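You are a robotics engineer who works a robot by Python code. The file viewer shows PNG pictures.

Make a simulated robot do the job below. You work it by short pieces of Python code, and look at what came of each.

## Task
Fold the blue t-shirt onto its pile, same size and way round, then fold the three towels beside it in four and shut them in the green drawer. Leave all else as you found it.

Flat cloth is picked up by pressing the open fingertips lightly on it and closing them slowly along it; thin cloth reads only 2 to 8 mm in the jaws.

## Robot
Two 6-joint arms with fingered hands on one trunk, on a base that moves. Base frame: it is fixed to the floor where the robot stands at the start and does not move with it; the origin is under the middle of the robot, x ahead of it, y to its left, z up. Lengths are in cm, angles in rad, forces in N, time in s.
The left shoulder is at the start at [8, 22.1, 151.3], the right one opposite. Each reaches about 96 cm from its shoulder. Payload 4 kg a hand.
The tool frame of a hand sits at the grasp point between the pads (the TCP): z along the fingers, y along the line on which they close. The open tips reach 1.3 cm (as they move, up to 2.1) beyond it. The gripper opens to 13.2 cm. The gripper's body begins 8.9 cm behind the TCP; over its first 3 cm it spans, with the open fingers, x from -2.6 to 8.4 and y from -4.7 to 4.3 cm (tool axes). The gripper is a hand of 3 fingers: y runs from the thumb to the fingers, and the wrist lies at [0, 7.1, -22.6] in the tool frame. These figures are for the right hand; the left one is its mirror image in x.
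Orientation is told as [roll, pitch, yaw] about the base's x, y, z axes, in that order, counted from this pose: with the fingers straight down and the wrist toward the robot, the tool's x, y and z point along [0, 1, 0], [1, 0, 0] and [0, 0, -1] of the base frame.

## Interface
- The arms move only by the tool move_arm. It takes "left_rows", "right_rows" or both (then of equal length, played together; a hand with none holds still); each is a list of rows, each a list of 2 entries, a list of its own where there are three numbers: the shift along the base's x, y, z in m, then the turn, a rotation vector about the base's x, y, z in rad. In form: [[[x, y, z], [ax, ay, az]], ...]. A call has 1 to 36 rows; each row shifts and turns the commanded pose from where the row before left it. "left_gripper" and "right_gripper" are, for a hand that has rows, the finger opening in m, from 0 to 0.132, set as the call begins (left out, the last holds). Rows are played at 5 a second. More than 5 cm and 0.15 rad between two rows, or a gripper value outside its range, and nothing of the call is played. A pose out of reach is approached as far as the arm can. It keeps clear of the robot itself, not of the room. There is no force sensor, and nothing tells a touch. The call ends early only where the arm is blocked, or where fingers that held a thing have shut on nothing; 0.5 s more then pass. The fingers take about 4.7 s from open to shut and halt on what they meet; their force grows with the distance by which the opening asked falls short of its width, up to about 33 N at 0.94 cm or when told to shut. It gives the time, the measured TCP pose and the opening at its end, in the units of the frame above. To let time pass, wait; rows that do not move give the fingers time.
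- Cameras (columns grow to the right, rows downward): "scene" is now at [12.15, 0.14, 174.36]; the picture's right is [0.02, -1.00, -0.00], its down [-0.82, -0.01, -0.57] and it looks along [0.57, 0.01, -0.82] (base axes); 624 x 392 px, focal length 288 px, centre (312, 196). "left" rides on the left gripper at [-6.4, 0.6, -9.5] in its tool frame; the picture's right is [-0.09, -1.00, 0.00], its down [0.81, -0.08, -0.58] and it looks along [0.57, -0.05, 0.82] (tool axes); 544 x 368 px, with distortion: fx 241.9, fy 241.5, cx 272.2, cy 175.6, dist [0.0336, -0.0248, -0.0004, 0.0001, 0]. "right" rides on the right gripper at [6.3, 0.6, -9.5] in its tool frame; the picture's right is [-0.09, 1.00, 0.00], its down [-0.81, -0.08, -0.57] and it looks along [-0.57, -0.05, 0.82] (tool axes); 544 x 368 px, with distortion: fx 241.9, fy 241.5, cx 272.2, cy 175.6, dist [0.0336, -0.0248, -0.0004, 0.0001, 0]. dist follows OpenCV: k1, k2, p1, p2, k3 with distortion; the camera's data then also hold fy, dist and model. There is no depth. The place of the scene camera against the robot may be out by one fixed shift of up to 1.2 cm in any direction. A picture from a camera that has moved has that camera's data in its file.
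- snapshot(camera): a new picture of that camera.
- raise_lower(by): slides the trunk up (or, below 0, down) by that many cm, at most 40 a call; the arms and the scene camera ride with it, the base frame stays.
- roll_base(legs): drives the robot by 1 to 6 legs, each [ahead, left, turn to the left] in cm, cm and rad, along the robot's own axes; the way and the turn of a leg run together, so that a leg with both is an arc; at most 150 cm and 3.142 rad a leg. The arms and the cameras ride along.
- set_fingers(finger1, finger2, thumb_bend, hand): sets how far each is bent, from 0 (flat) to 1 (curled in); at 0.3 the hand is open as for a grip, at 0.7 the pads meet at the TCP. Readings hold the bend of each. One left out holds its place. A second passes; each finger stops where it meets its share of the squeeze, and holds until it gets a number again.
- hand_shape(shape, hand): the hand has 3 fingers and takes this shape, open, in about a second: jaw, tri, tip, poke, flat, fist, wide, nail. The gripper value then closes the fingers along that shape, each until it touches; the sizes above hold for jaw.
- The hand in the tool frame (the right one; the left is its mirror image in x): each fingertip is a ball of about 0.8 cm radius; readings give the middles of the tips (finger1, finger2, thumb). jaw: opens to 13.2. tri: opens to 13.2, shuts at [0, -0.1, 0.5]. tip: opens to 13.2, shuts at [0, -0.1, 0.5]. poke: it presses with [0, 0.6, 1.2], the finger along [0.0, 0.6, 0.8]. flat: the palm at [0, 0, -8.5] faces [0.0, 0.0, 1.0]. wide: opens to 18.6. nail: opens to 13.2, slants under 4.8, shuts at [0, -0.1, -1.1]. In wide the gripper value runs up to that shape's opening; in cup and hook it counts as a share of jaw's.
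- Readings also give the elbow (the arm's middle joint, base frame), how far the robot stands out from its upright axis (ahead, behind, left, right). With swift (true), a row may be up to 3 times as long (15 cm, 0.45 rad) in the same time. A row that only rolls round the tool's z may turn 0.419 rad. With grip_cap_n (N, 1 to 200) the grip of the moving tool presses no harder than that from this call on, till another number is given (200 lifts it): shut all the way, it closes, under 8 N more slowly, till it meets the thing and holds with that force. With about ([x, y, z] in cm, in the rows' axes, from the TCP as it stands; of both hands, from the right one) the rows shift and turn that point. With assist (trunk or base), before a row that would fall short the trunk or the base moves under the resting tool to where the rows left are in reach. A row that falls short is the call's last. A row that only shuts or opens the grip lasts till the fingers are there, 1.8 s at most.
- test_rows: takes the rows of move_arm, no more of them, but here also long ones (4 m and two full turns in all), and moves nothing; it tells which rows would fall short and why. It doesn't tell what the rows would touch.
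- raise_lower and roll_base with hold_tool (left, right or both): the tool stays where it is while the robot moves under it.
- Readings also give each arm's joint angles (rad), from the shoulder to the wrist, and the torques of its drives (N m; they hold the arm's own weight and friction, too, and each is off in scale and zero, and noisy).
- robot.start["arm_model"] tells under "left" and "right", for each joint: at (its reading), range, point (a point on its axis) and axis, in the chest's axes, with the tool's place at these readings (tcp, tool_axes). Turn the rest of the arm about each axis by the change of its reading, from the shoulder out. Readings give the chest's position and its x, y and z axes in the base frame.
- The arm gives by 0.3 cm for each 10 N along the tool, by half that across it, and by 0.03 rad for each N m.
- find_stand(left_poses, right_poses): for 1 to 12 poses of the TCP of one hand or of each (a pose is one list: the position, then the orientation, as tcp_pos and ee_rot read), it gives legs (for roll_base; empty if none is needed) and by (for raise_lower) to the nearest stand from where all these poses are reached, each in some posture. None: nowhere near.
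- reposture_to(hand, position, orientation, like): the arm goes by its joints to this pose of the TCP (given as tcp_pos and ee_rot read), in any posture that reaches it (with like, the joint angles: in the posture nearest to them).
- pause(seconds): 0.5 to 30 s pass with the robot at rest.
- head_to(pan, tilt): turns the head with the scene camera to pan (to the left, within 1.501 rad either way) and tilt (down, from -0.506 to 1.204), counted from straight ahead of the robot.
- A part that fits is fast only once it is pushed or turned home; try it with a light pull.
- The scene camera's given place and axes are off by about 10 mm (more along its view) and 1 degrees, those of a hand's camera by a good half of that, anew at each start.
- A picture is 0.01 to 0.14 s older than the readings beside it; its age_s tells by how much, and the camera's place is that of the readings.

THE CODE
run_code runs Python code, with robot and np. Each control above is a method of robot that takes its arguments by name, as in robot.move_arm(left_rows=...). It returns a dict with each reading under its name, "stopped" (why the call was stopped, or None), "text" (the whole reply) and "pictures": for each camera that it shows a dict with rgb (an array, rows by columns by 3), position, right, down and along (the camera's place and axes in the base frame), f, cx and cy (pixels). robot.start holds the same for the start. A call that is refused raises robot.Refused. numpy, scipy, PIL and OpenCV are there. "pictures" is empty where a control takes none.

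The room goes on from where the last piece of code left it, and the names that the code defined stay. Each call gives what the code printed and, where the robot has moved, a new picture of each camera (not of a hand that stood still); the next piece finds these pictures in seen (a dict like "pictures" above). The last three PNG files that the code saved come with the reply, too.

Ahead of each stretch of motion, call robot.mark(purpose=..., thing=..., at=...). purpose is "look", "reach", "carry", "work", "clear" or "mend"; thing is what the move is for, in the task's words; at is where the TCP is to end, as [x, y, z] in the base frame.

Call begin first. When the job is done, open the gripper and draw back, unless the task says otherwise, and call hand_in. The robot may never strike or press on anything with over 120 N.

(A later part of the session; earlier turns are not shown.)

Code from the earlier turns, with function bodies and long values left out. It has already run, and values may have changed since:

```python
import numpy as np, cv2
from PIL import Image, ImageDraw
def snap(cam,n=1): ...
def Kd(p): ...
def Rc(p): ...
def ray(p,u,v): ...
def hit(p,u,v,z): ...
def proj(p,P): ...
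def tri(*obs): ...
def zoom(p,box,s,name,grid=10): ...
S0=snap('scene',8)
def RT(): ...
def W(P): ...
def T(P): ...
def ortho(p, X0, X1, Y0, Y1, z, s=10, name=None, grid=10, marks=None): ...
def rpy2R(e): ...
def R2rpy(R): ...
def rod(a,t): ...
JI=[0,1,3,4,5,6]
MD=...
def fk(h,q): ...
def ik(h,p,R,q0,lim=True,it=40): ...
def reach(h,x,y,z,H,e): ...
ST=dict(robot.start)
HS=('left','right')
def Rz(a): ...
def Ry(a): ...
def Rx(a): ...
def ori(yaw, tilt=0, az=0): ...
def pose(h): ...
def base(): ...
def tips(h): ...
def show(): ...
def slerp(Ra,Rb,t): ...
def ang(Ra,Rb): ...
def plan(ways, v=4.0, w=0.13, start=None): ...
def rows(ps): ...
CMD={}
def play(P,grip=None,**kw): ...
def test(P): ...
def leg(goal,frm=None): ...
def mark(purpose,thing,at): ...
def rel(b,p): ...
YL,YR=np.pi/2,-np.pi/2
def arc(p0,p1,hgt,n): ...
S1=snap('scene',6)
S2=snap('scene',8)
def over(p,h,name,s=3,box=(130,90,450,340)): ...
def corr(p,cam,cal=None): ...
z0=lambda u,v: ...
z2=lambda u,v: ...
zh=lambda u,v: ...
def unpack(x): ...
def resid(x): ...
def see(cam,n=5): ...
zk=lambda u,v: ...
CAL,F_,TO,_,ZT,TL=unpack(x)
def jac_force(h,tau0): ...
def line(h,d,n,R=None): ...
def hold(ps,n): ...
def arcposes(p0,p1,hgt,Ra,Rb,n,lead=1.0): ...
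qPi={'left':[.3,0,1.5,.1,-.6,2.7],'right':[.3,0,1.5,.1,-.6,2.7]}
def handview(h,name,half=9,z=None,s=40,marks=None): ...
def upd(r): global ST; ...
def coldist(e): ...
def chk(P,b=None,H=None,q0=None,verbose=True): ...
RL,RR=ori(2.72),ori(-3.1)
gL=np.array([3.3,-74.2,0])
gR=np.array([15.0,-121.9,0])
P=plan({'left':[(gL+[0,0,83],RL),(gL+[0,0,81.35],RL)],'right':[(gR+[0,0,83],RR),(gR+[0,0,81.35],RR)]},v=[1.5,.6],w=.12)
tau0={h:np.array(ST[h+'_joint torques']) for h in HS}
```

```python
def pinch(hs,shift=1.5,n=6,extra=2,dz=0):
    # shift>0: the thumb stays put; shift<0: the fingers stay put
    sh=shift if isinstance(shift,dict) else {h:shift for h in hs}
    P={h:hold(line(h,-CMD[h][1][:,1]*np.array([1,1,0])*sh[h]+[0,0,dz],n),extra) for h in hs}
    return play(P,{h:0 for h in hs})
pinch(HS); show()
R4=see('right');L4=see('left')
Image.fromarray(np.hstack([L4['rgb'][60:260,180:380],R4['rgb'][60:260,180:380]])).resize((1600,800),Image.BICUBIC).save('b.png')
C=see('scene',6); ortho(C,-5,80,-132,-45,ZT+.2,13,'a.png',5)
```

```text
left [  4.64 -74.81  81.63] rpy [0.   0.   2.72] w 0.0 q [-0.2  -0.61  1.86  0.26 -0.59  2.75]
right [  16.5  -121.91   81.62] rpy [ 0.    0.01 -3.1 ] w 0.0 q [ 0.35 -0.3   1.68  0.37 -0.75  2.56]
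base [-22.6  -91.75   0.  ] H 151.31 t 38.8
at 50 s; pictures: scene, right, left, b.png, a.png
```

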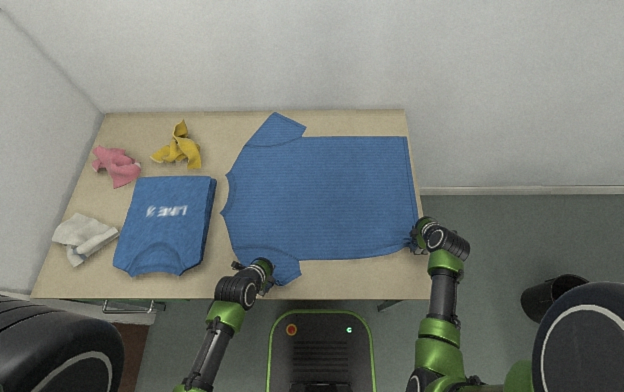

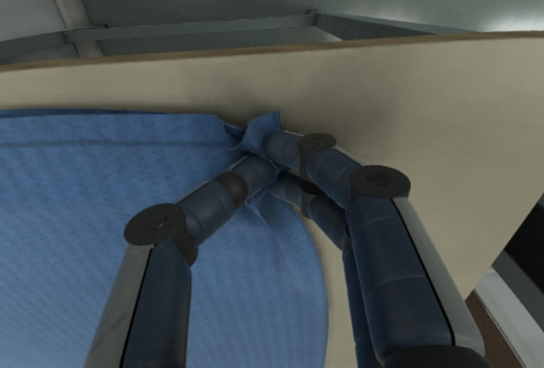

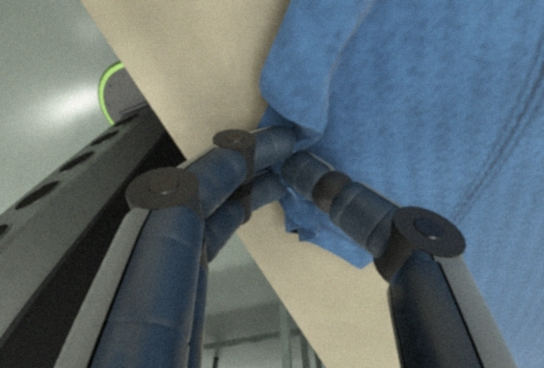

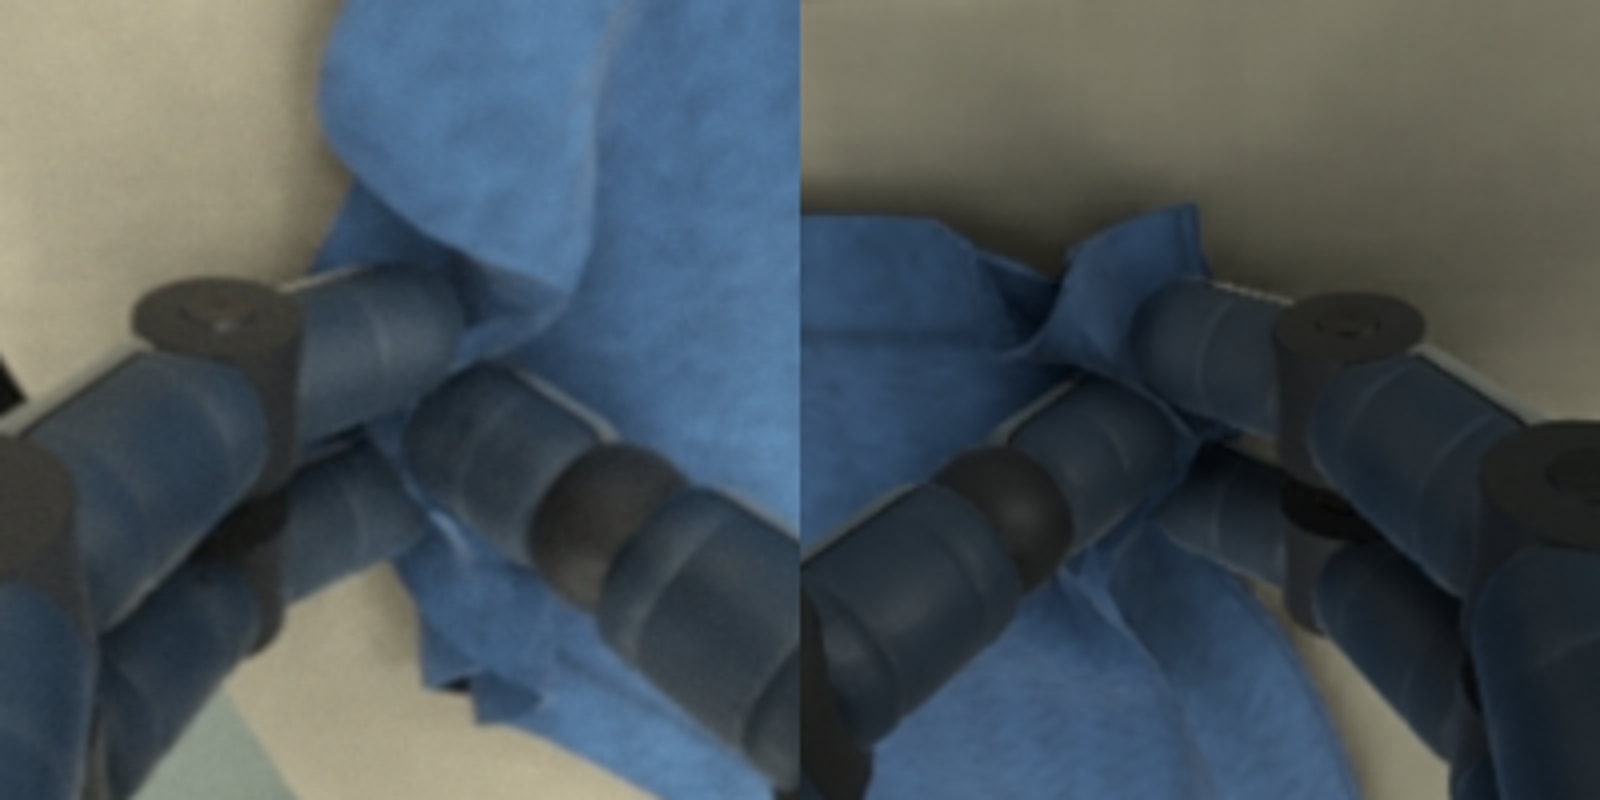

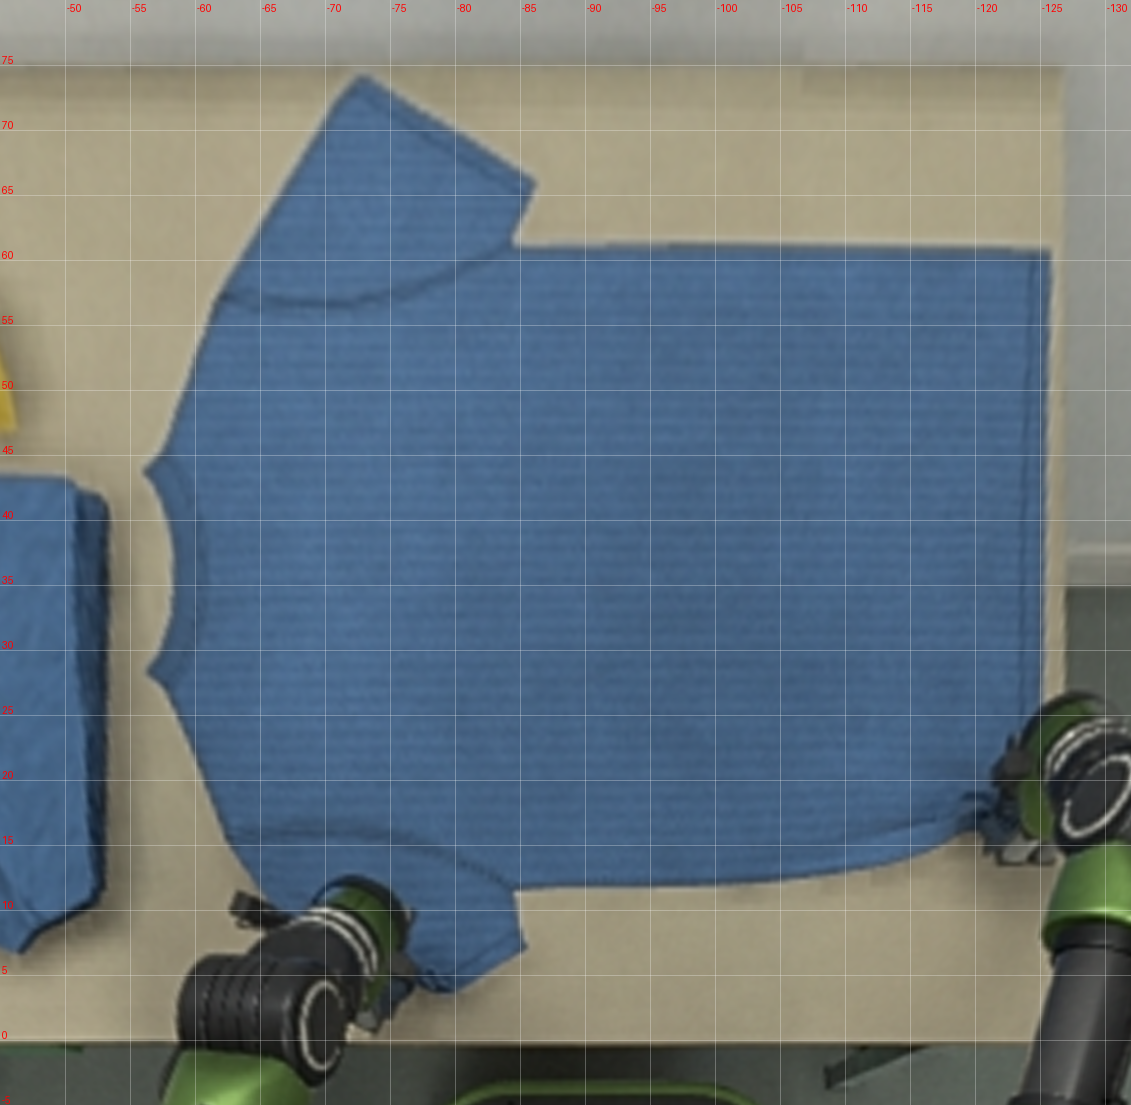

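```python
n=18
P={'left':arcposes(CMD['left'][0],[39.3,-74.8,83.0],15.3,RL,ori(2.72,0),n),'right':arcposes(CMD['right'][0],[28.0,-122.2,82.8],4.8,RR,ori(-3.1,-.5),n)}
res=chk(P); test(P)
mark('work','blue t-shirt',[39.3,-74.8,83])
play(P); show()
C=see('scene',2); ortho(C,-5,80,-132,-45,ZT+.2,13,'a.png',5)
```

```text
left err 0.02 margin 0.21 (j6) maxstep 0.13 elbow z 114 col 11.3 bad [] q end [-0.05  0.31  1.04  0.36 -0.72  2.57]
  right err 0.01 margin 0.10 (j6) maxstep 0.08 elbow z 114 col 9.4 bad [] q end [ 0.18  0.32  1.03  0.07 -1.17  2.9 ]
every row is in reach
left fingertips at the last pose, as now bent (base frame): [[111.6, -52.9, 82.5], [110.2, -54.9, 82.5], [111.9, -54.5, 82.7]]
right fingertips at the last pose, as now bent (base frame): [[91.8, -100.3, 82.6], [92.1, -98.0, 82.6], [93.0, -99.3, 82.1]]
left [ 39.27 -74.76  83.  ] rpy [ 0.   -0.    2.72] w 0.0 q [-0.06  0.3   1.06  0.36 -0.73  2.58]
right [  28.04 -122.26   82.8 ] rpy [-0.02 -0.5  -3.1 ] w 0.0 q [ 0.19  0.31  1.06  0.07 -1.18  2.9 ]
base [-22.59 -91.75   0.  ] H 151.31 t 54.3
at 54 s; pictures: scene, right, left, a.png
```

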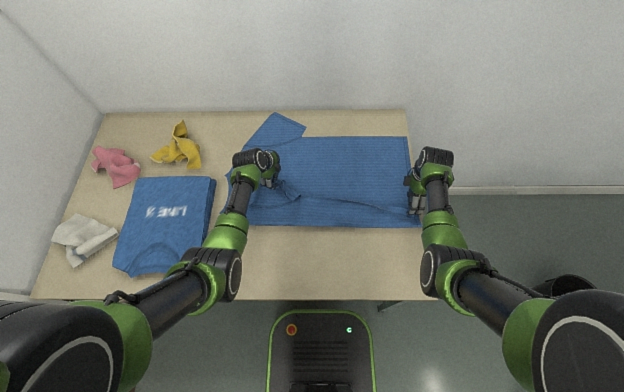

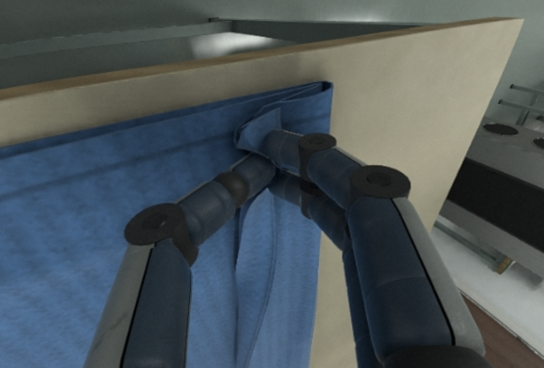

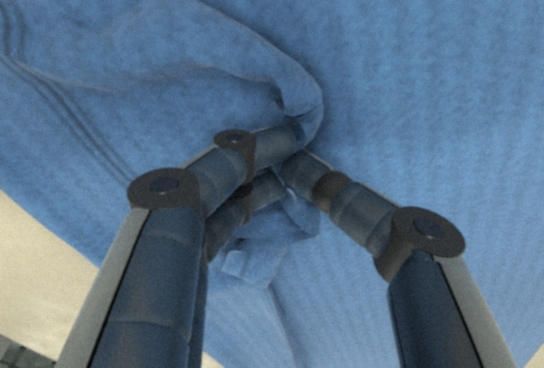

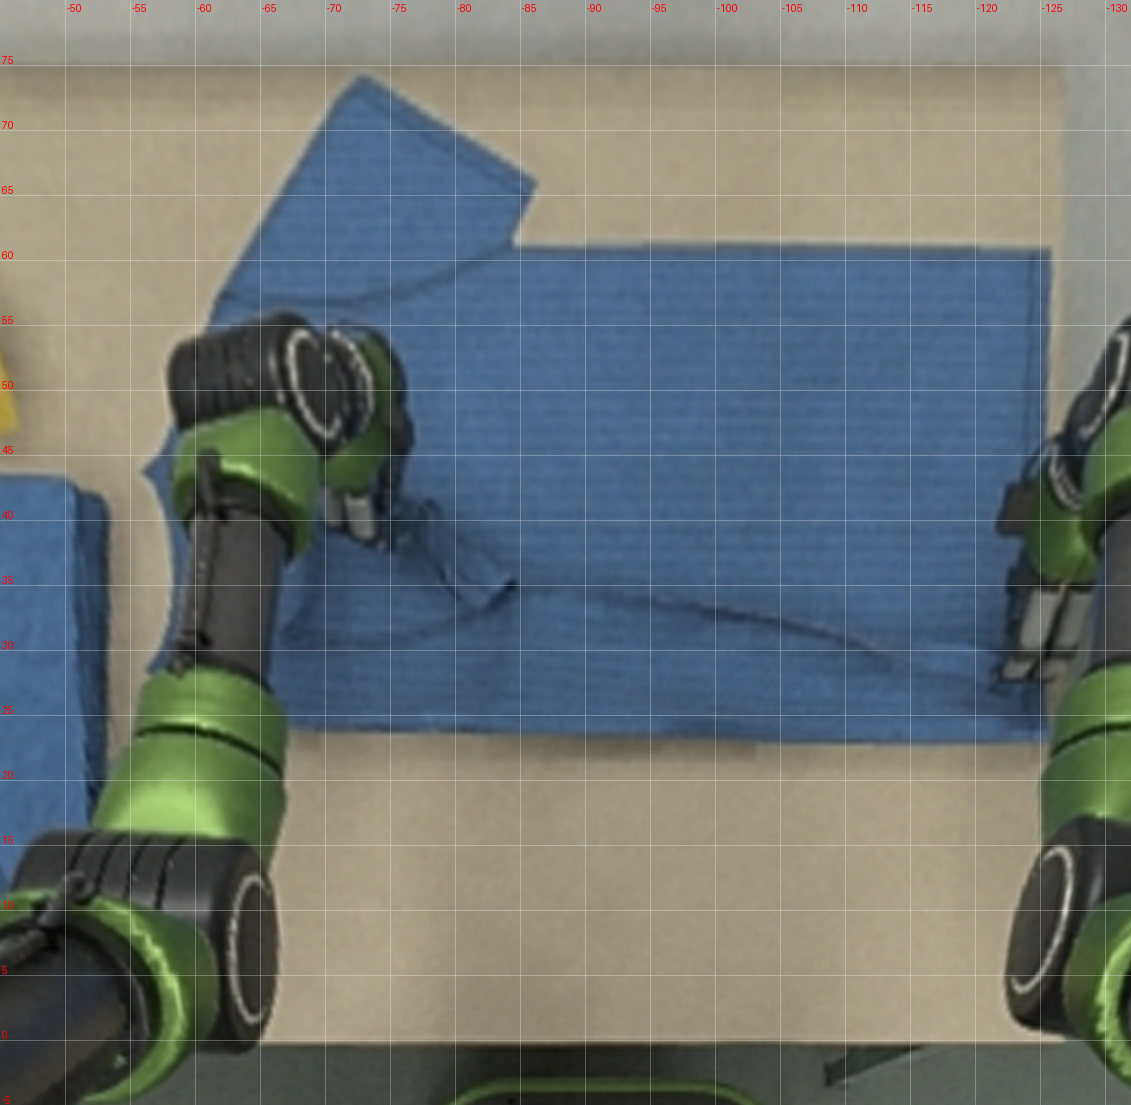

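```python
mark('clear','blue t-shirt',[47,-75,86])
play({'left':line('left',[-1.2,0,-.5],2),'right':line('right',[0,0,0],2)})
play({'left':line('left',[1.2,-.3,0],5),'right':line('right',[1.2,0,0],5)},{'left':3,'right':3})
pl=CMD['left'][0];pr=CMD['right'][0]
P=plan({'left':[(pl+[5.5,0,0],RL),(pl+[7,0,4],RL)],'right':[(pr+[4.5,0,-.3],ori(-3.1,-.05)),(pr+[9,0,4],ori(-3.1))]},v=[1.5,2.5],start=CMD)
chk(P); play(P); show()
C=see('scene',2); ortho(C,-5,80,-132,-45,ZT+.2,13,'a.png',5)
```

```text
left err 0.01 margin 0.43 (j6) maxstep 0.12 elbow z 117 col 29.2 bad [] q end [-0.05  0.53  0.79  0.37 -0.7   2.56]
  right err 0.01 margin 0.09 (j6) maxstep 0.11 elbow z 115 col 25.6 bad [] q end [ 0.19  0.25  1.24  0.2  -0.81  2.83]
left [ 46.33 -75.14  86.4 ] rpy [ 0.   -0.    2.72] w 3.1 q [-0.06  0.52  0.82  0.36 -0.71  2.57]
right [  38.21 -122.22   86.73] rpy [-0.  -0.  -3.1] w 3.07 q [ 0.2   0.24  1.26  0.21 -0.83  2.81]
base [-22.59 -91.75   0.  ] H 151.31 t 59.3
at 59 s; pictures: scene, right, left, a.png
```

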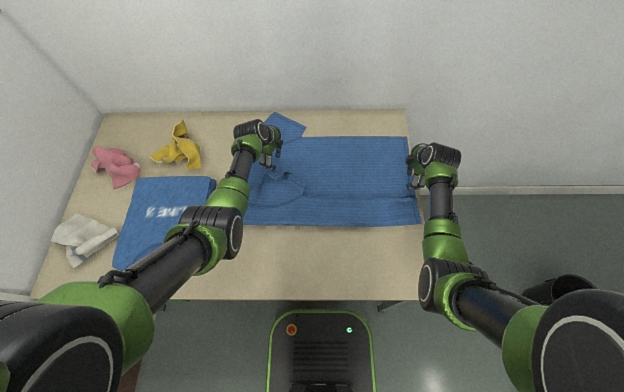

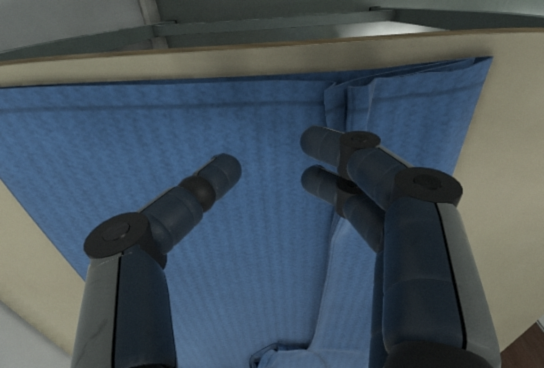

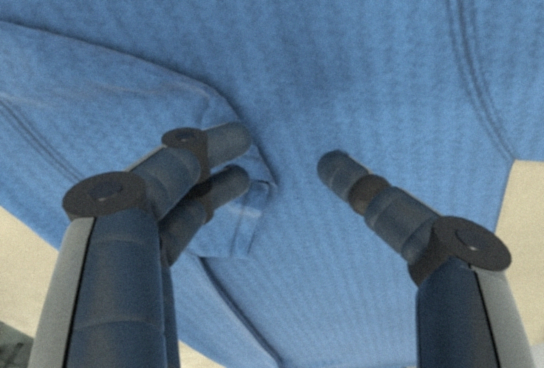

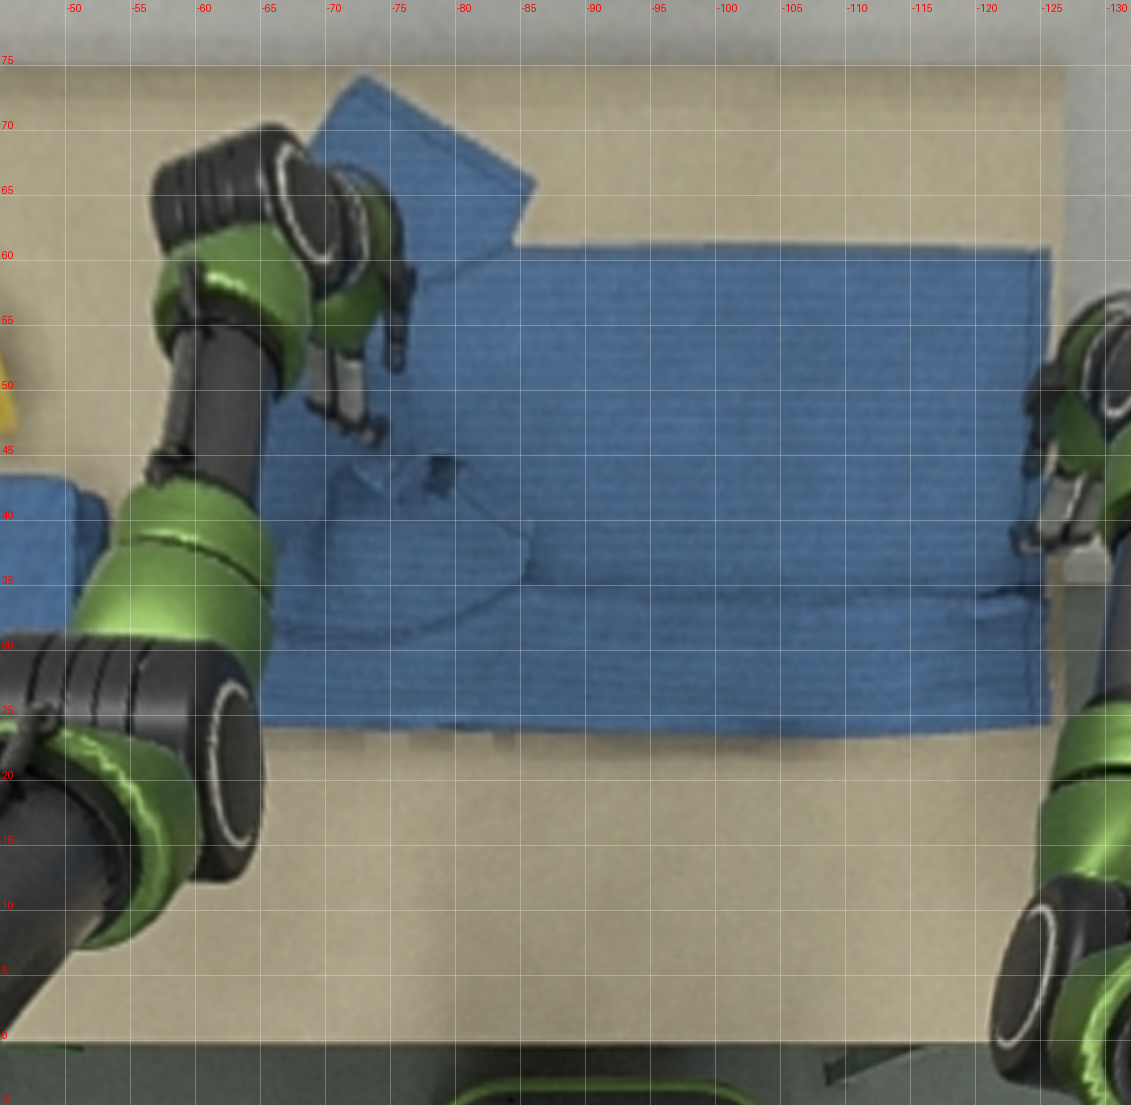

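```python
C2=corr(S2,'scene'); C0=corr(S0,'scene')
print('skirting foot',T(hit(C2,*z2(1400,606),0)),T(hit(C2,*z2(1800,603),0)),T(hit(C0,*z0(1480,630),0)))
print('left wall',T(hit(corr(S1,'scene'),255+172/8,170+742/8,0)))
qn={h:np.array(ST[h+'_joint angles'])[JI] for h in HS}
for bx,by,H,yl,t1,t2 in ((-6,-92,138,2.72,.3,.5),(-8,-92,135,2.72,.3,.5),(-10,-92,132,2.72,.3,.5),(-10,-92,132,2.6,.4,.5),(-8,-93,135,2.6,.3,.5)):
    F={'left':arcposes([68.5,-72.6,81.4],[33,-72.6,83],14.5,ori(yl),ori(yl,t1),18),'right':arcposes([58,-123.3,81.4],[45,-123.3,82.5],5,ori(-3.1),ori(-3.1,t2),18)}
    print(bx,by,H,yl,t1); chk(F,[bx,by,0],H,qn)
```

```text
skirting foot [  74.65 -187.47    0.  ] [  74.92 -272.75    0.  ] [  74.98 -216.01    0.  ]
left wall [-4.53  1.84  0.  ]
-6 -92 138 2.72 0.3
  left err 0.01 margin 0.22 (j3) maxstep 0.15 elbow z 100 col 9.9 bad [] q end [ 0.01 -0.54  2.19  0.42 -0.74  2.49]
  right err 0.01 margin 0.14 (j6) maxstep 0.08 elbow z 100 col 10.0 bad [] q end [ 0.35 -0.28  1.9   0.7  -0.56  2.36]
-8 -92 135 2.72 0.3
  left err 0.01 margin 0.20 (j3) maxstep 0.15 elbow z 97 col 10.0 bad [] q end [ 0.01 -0.48  2.24  0.37 -0.84  2.55]
  right err 0.00 margin 0.12 (j6) maxstep 0.06 elbow z 97 col 11.6 bad [] q end [ 0.33 -0.23  1.94  0.59 -0.63  2.49]
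-10 -92 132 2.72 0.3
  left err 0.02 margin 0.18 (j3) maxstep 0.15 elbow z 94 col 10.0 bad [] q end [ 0.01 -0.41  2.28  0.34 -0.95  2.6 ]
  right err 0.00 margin 0.10 (j6) maxstep 0.06 elbow z 94 col 13.6 bad [] q end [ 0.31 -0.17  1.98  0.5  -0.7   2.6 ]
-10 -92 132 2.6 0.4
  left err 0.01 margin 0.17 (j3) maxstep 0.18 elbow z 94 col 9.5 bad [] q end [ 0.05 -0.46  2.28  0.5  -0.87  2.34]
  right err 0.00 margin 0.10 (j6) maxstep 0.06 elbow z 94 col 13.6 bad [] q end [ 0.31 -0.17  1.98  0.5  -0.7   2.6 ]
-8 -93 135 2.6 0.3
  left err 0.01 margin 0.20 (j3) maxstep 0.16 elbow z 97 col 8.8 bad [] q end [ 0.09 -0.47  2.23  0.52 -0.93  2.32]
  right err 0.00 margin 0.09 (j6) maxstep 0.06 elbow z 97 col 11.5 bad [] q end [ 0.3  -0.24  1.95  0.54 -0.61  2.54]
at 59 s; pictures: none, as the robot has not moved
```

```python
mark('reach','blue t-shirt',[68.6,-72.6,81.6])
upd(robot.roll_base(legs=[leg([-6.5,-92,0])])); upd(robot.raise_lower(by=-13,hold_tool='both')); show()
gL=np.array([68.6,-72.6,0]); gR=np.array([57.8,-123.2,0])
P=plan({'left':[(gL+[0,0,83.3],RL)],'right':[(gR+[0,0,83.3],RR)]},v=2)
chk(P); test(P); play(P); show()
handview('left','a.png');handview('right','b.png');
```

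```text
left [ 62.4  -75.47  86.49] rpy [ 0.   -0.    2.72] w 3.1 q [-0.06  0.46  1.3   0.27 -1.11  2.73]
right [  54.22 -122.48   86.78] rpy [-0.  -0.  -3.1] w 3.07 q [ 0.2   0.24  1.64  0.16 -1.2   2.9 ]
base [ -6.9  -91.89   0.  ] H 138.45 t 64.3
  left err 0.01 margin 0.28 (j6) maxstep 0.16 elbow z 107 col 34.4 bad [] q end [-0.    0.72  0.76  0.36 -0.86  2.57]
  right err 0.01 margin 0.10 (j6) maxstep 0.06 elbow z 103 col 28.2 bad [] q end [ 0.2   0.34  1.38  0.17 -1.04  2.87]
every row is in reach
left fingertips at the last pose, as now bent (base frame): [[139.3, -54.3, 82.7], [137.9, -56.3, 82.7], [142.5, -57.9, 82.8]]
right fingertips at the last pose, as now bent (base frame): [[119.5, -105.9, 82.7], [119.8, -103.5, 82.8], [124.3, -105.2, 82.9]]
left [ 68.61 -72.57  83.23] rpy [0.   0.   2.72] w 3.1 q [-0.    0.67  0.85  0.34 -0.89  2.6 ]
right [  57.85 -123.25   83.32] rpy [-0.  -0.  -3.1] w 3.07 q [ 0.2   0.33  1.41  0.18 -1.06  2.87]
base [ -6.9 -91.9   0. ] H 138.45 t 65.8
at 66 s; pictures: scene, right, left, a.png, b.png
```

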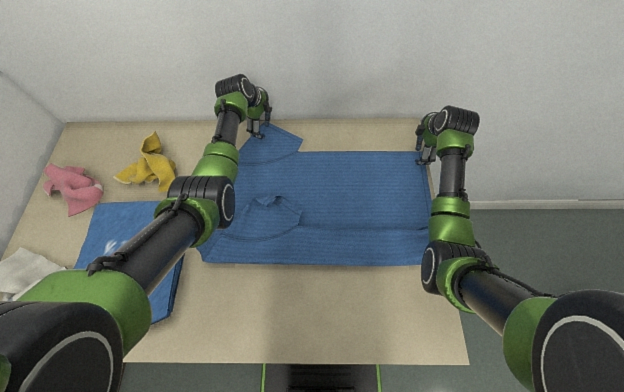

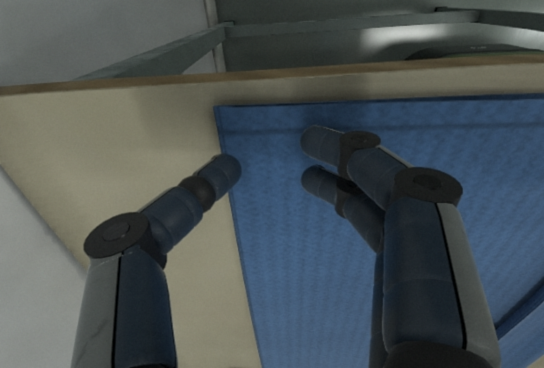

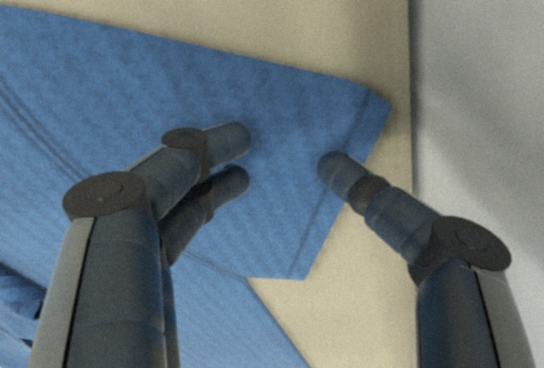

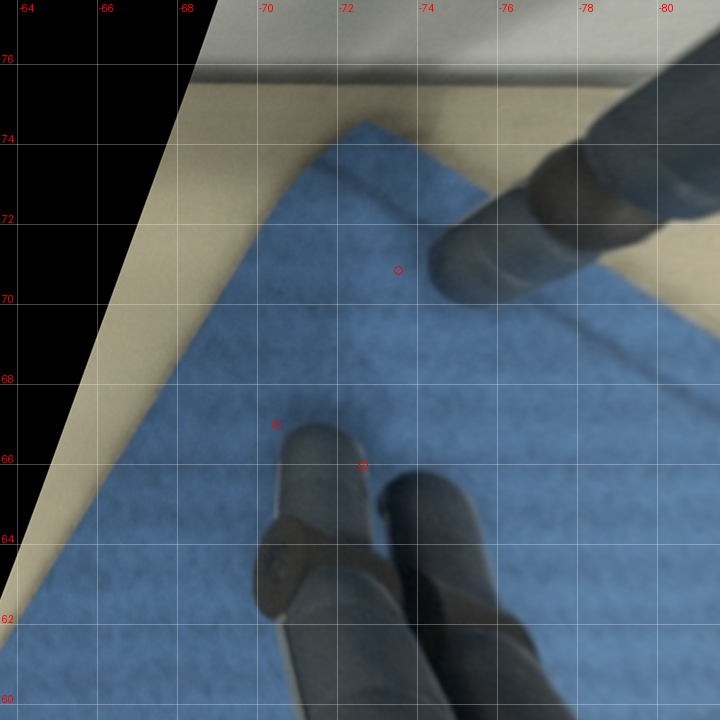

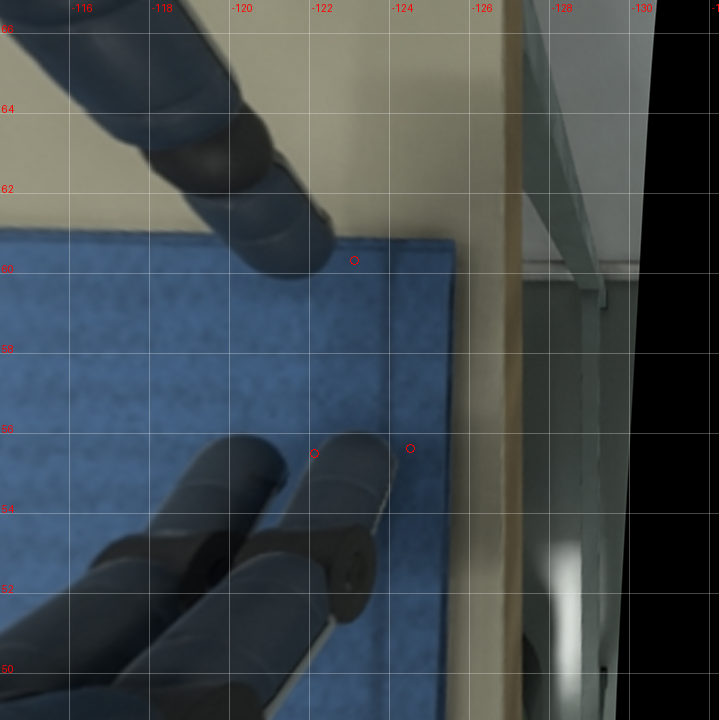

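```python
tau0={h:np.array(ST[h+'_joint torques']) for h in HS}
P=plan({'left':[([68.7,-72.6,81.3],RL)],'right':[([57.9,-123.1,81.3],RR)]},v=.7,start=CMD); play(P)
for h in HS: print(pose(h)[0],jac_force(h,tau0[h]))
pinch(HS,-1.5); show()
n=18
P={'left':arcposes(CMD['left'][0],[37.6,-72.6,83.3],14,RL,ori(2.72,.3),n),'right':arcposes(CMD['right'][0],[46.5,-123.3,82.8],4.4,RR,ori(-3.1,.5),n)}
res=chk(P); test(P)
R4=see('right',1);L4=see('left',1)
Image.fromarray(np.hstack([L4['rgb'][60:260,180:380],R4['rgb'][60:260,180:380]])).resize((1200,600),Image.BICUBIC).save('b.png')
```

```text
[ 68.7  -72.59  81.59] [-1.64  0.48  5.64]
[  57.89 -123.15   81.6 ] [-3.24 -1.19  6.92]
left [ 67.42 -71.94  81.69] rpy [-0.    0.01  2.72] w 0.0 q [ 0.01  0.64  0.86  0.35 -0.87  2.57]
right [  56.51 -123.2    81.6 ] rpy [ 0.   0.  -3.1] w 0.0 q [ 0.2   0.29  1.41  0.18 -1.02  2.85]
base [ -6.91 -91.89   0.  ] H 138.45 t 69.1
  left err 0.01 margin 0.26 (j6) maxstep 0.15 elbow z 101 col 10.3 bad [] q end [-0.   -0.39  2.08  0.38 -0.79  2.53]
  right err 0.02 margin 0.14 (j6) maxstep 0.08 elbow z 101 col 12.0 bad [] q end [ 0.33 -0.22  1.84  0.67 -0.55  2.39]
every row is in reach
left fingertips at the last pose, as now bent (base frame): [[110.3, -50.5, 82.8], [109.1, -52.5, 82.5], [110.7, -52.2, 83.1]]
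right fingertips at the last pose, as now bent (base frame): [[110.5, -104.5, 82.2], [110.9, -102.1, 82.2], [111.7, -103.4, 82.8]]
at 70 s; pictures: scene, right, left, b.png
```

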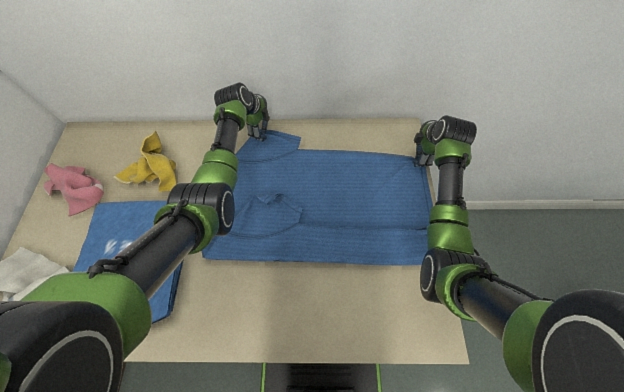

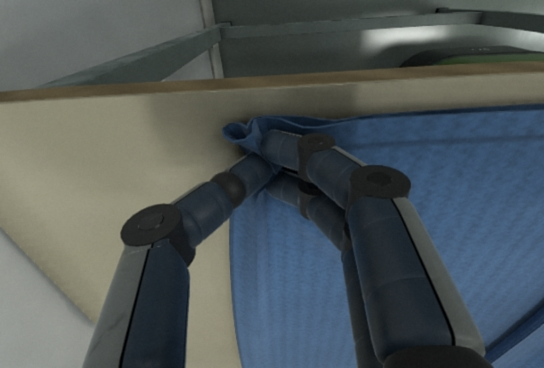

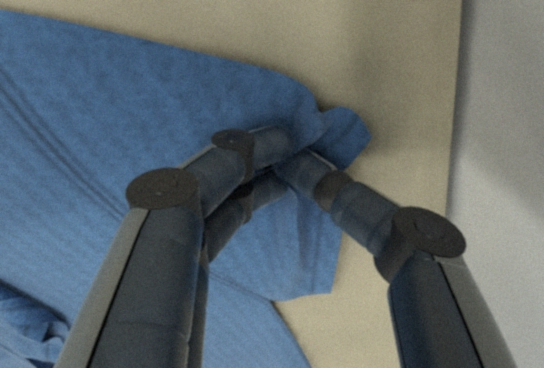

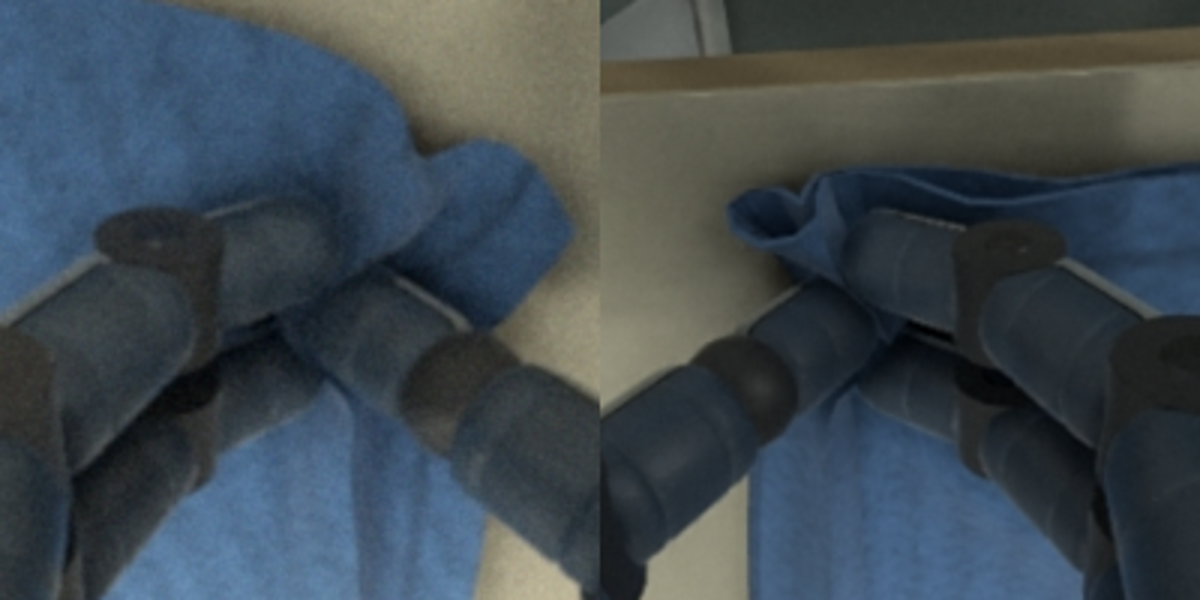

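```python
C=see('scene',2); ortho(C,15,80,-132,-45,ZT+.3,13,'a.png',5)
```

```text
at 70 s; pictures: a.png
```

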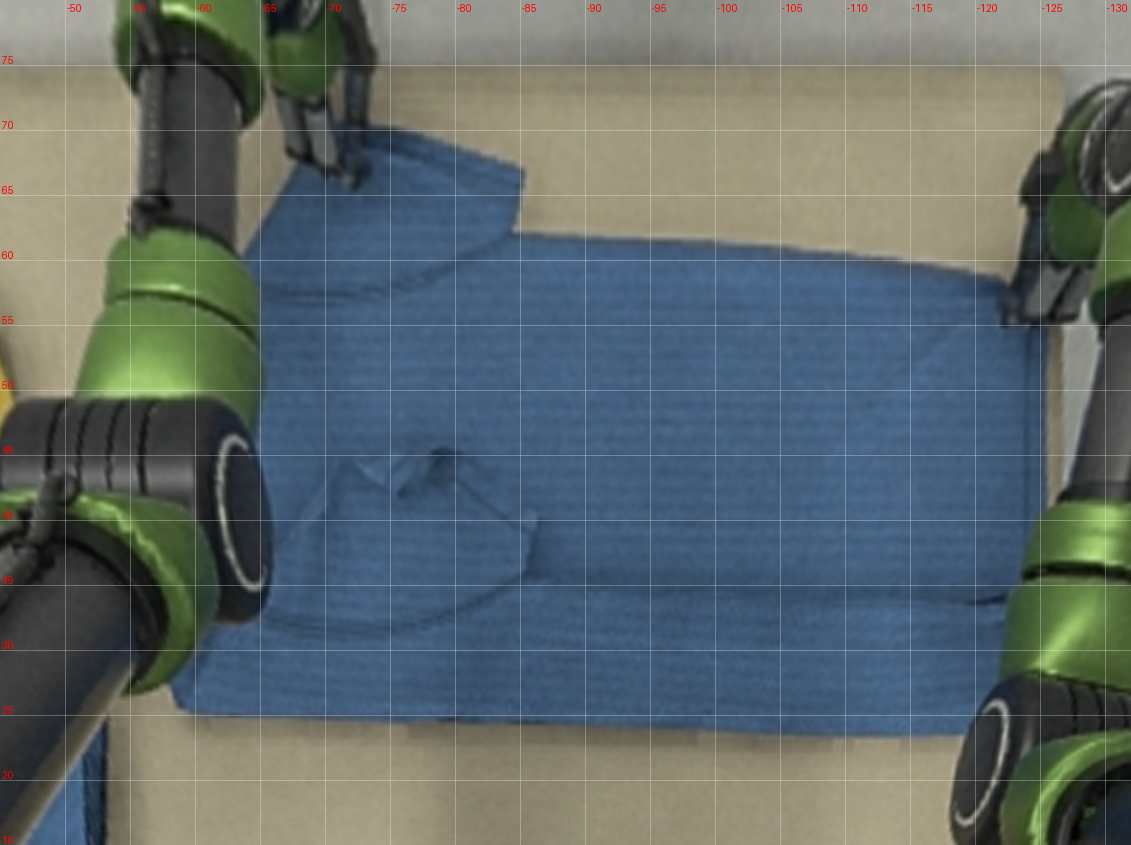

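```python
n=18
P={'left':arcposes(CMD['left'][0],[39.8,-72.6,83.4],13.3,RL,ori(2.72,.3),n),'right':arcposes(CMD['right'][0],[46.3,-123.3,82.8],4.4,RR,ori(-3.1,.5),n)}
res=chk(P)
mark('work','blue t-shirt',[39.8,-72.6,83.4])
play(P); show()
C=see('scene',2); ortho(C,15,80,-132,-45,ZT+.4,13,'a.png',5)
```

```text
left err 0.00 margin 0.27 (j6) maxstep 0.14 elbow z 101 col 10.9 bad [] q end [-0.   -0.32  2.04  0.38 -0.8   2.54]
  right err 0.02 margin 0.14 (j6) maxstep 0.08 elbow z 101 col 11.8 bad [] q end [ 0.34 -0.22  1.85  0.67 -0.56  2.39]
left [ 39.74 -72.52  83.41] rpy [-0.13  0.27  2.71] w 0.0 q [-0.01 -0.34  2.06  0.36 -0.79  2.55]
right [  46.28 -123.33   82.72] rpy [ 0.02  0.5  -3.09] w 0.0 q [ 0.35 -0.23  1.86  0.69 -0.57  2.37]
base [ -6.9  -91.89   0.  ] H 138.45 t 73.9
at 74 s; pictures: scene, right, left, a.png
```

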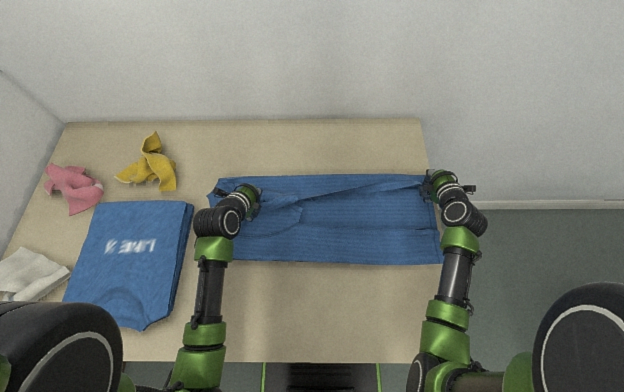

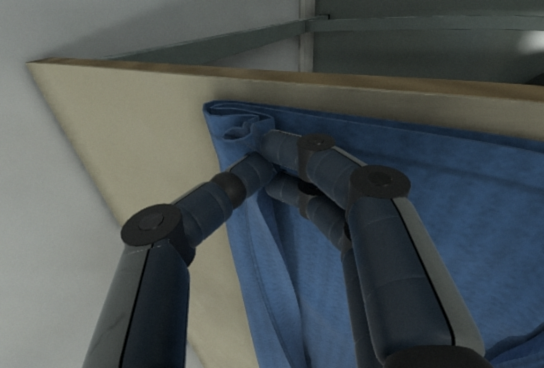

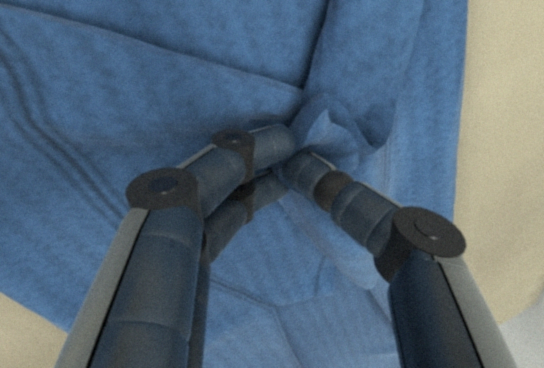

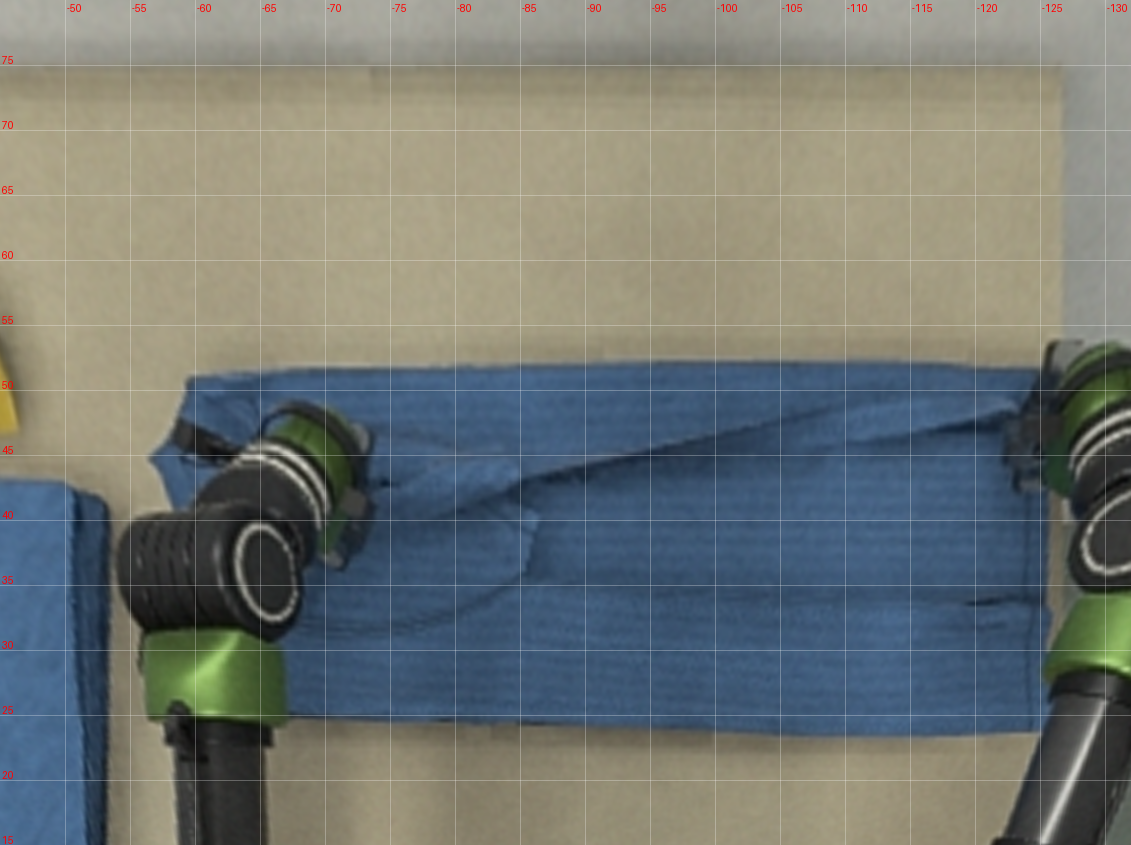

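```python
play({'left':line('left',[0,0,-.2],2),'right':line('right',[-2.0,0,0],2)})
mark('clear','blue t-shirt',[30,-73,88])
play({'left':line('left',[-1.2,.3,0],5),'right':line('right',[-1.2,0,0],5)},{'left':3,'right':3})
pl=CMD['left'][0];pr=CMD['right'][0]
P=plan({'left':[(pl+[-7.5,0,-.1],ori(2.72,.1)),(pl+[-9,0,5],RL)],'right':[(pr+[-5,0,-.2],ori(-3.1,.05)),(pr+[-6,0,5],ori(-3.1))]},v=[1.6,2.5],start=CMD)
chk(P); test(P); play(P); show()
C=see('scene',3); ortho(C,15,65,-132,-45,ZT+.4,15,'a.png',5)
```

```text
left err 0.01 margin 0.24 (j3) maxstep 0.09 elbow z 102 col 10.0 bad [] q end [ 0.01 -0.4   2.32  0.29 -1.29  2.71]
  right err 0.01 margin 0.21 (j6) maxstep 0.15 elbow z 101 col 9.1 bad [] q end [ 0.33 -0.17  2.13  0.24 -1.3   2.79]
every row is in reach
left fingertips at the last pose, as now bent (base frame): [[100.9, -47.9, 87.7], [99.5, -49.8, 87.7], [104.1, -51.4, 87.8]]
right fingertips at the last pose, as now bent (base frame): [[99.0, -102.7, 87.3], [99.3, -100.3, 87.2], [103.8, -102.1, 87.4]]
left [ 29.47 -72.21  88.17] rpy [ 0.   -0.    2.72] w 3.0 q [ 0.01 -0.42  2.34  0.28 -1.28  2.72]
right [  37.08 -123.38   87.77] rpy [-0.   0.  -3.1] w 2.95 q [ 0.34 -0.18  2.14  0.26 -1.31  2.77]
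base [ -6.9  -91.89   0.  ] H 138.45 t 79.1
at 79 s; pictures: scene, right, left, a.png
```

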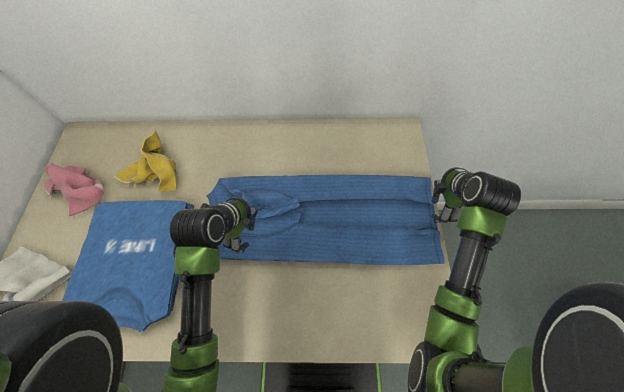

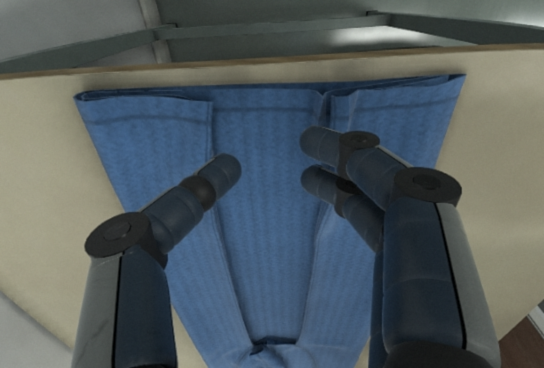

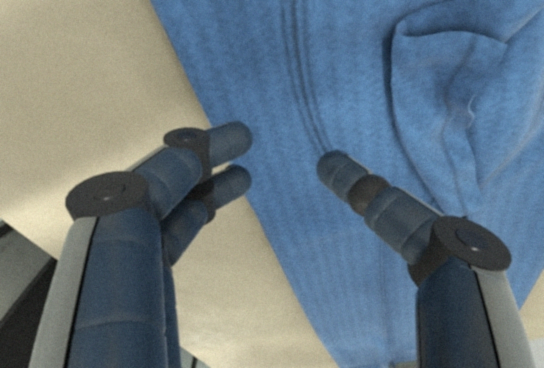

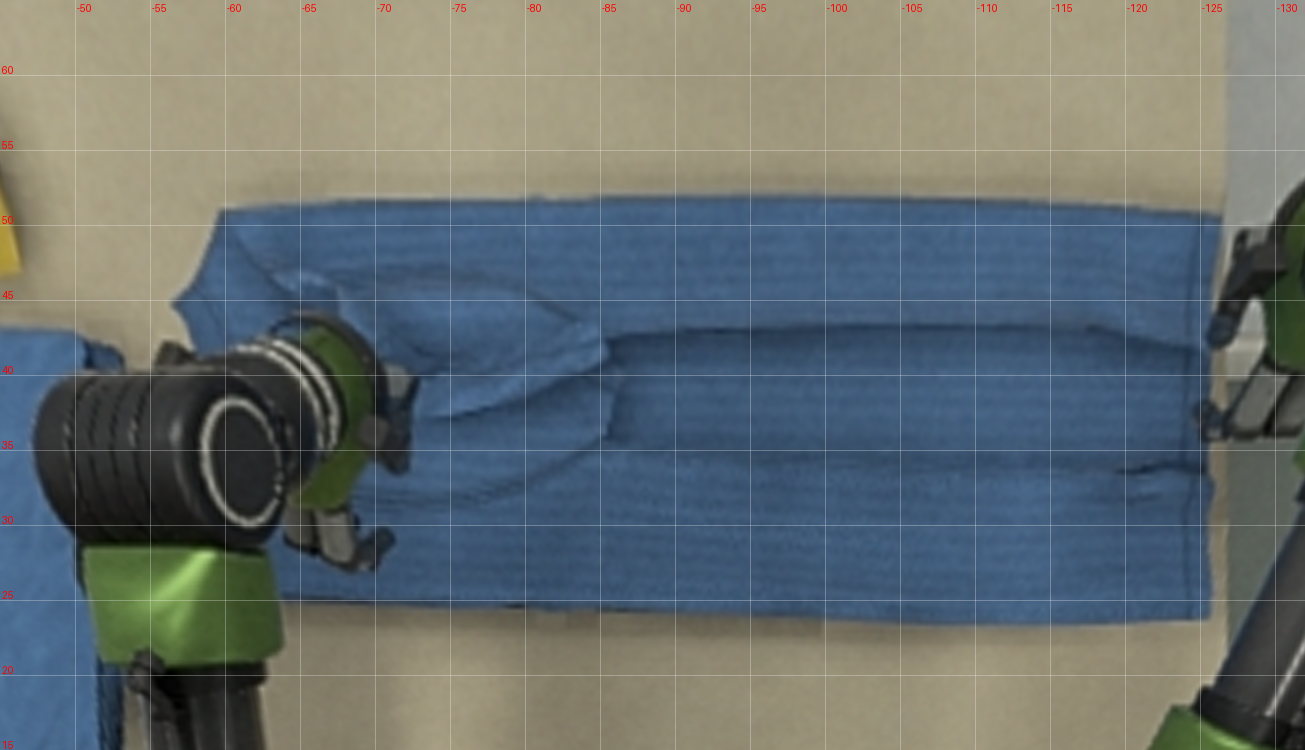

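```python
def emul(goal,b,H):
    # poses as they would stand to the robot if it stood at b with chest height H
    b0=base(); H0=ST['chest position'][2]; Rd=Rz(b0[2]-b[2])
    return (np.array([b0[0],b0[1],H0])+Rd@(np.array(goal[0],float)-np.array([b[0],b[1],H])),Rd@goal[1])
def test_at(ways,b,H,short=True):
    P={h:[pose(h)]+[emul(g,b,H) for g in ways[h]] for h in ways}
    r=robot.test_rows(**{h+'_rows':rows(P[h]) for h in P}); print('\n'.join(l for l in r['text'].split('\n') if 'fingertips' not in l))
for H in (138,146,152):
    print('left near',H); test_at({'left':[([27,-100,88],ori(YL)),([27,-123,81.6],ori(YL))],'right':[([48,-123,88],ori(YR)),([48,-123,81.6],ori(YR))]},[-5,-96,0],H)
for H in (138,132):
    print('left far',H); test_at({'left':[([48,-100,88],ori(YL)),([48,-123,81.6],ori(YL))],'right':[([27,-123,88],ori(YR)),([27,-123,81.6],ori(YR))]},[-6,-96,0],H)
```

```text
left near 138
left hand would fall short: row 2 (row 2: the arm would meet the other arm; short by 5.5 cm and 0.0 rad; another posture of the arm reaches the last pose; with assist the robot looks for a place from which the rows are in reach)
right hand would fall short: row 2 (row 2: the arm would meet the other arm; short by 0.3 cm and 0.0 rad; another posture of the arm reaches the last pose; with assist the robot looks for a place from which the rows are in reach)
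left near 146
left hand would fall short: row 2 (row 2: the arm would meet the other arm; short by 2.1 cm and 0.0 rad; another posture of the arm reaches the last pose; with assist the robot looks for a place from which the rows are in reach)
left near 152
every row is in reach
left far 138
right hand would fall short: row 1, 2 (row 1: joint 5 at its end (1 is at the shoulder); short by 2.0 cm and 0.262 rad; the last pose is in reach with the trunk moved by 5.0 cm; with assist the robot looks for a place from which the rows are in reach)
left far 132
right hand would fall short: row 1, 2 (row 1: joint 5 at its end (1 is at the shoulder); short by 3.7 cm and 0.419 rad; the last pose is in reach with the trunk moved by 10.0 cm; with assist the robot looks for a place from which the rows are in reach)
at 79 s; pictures: scene
```

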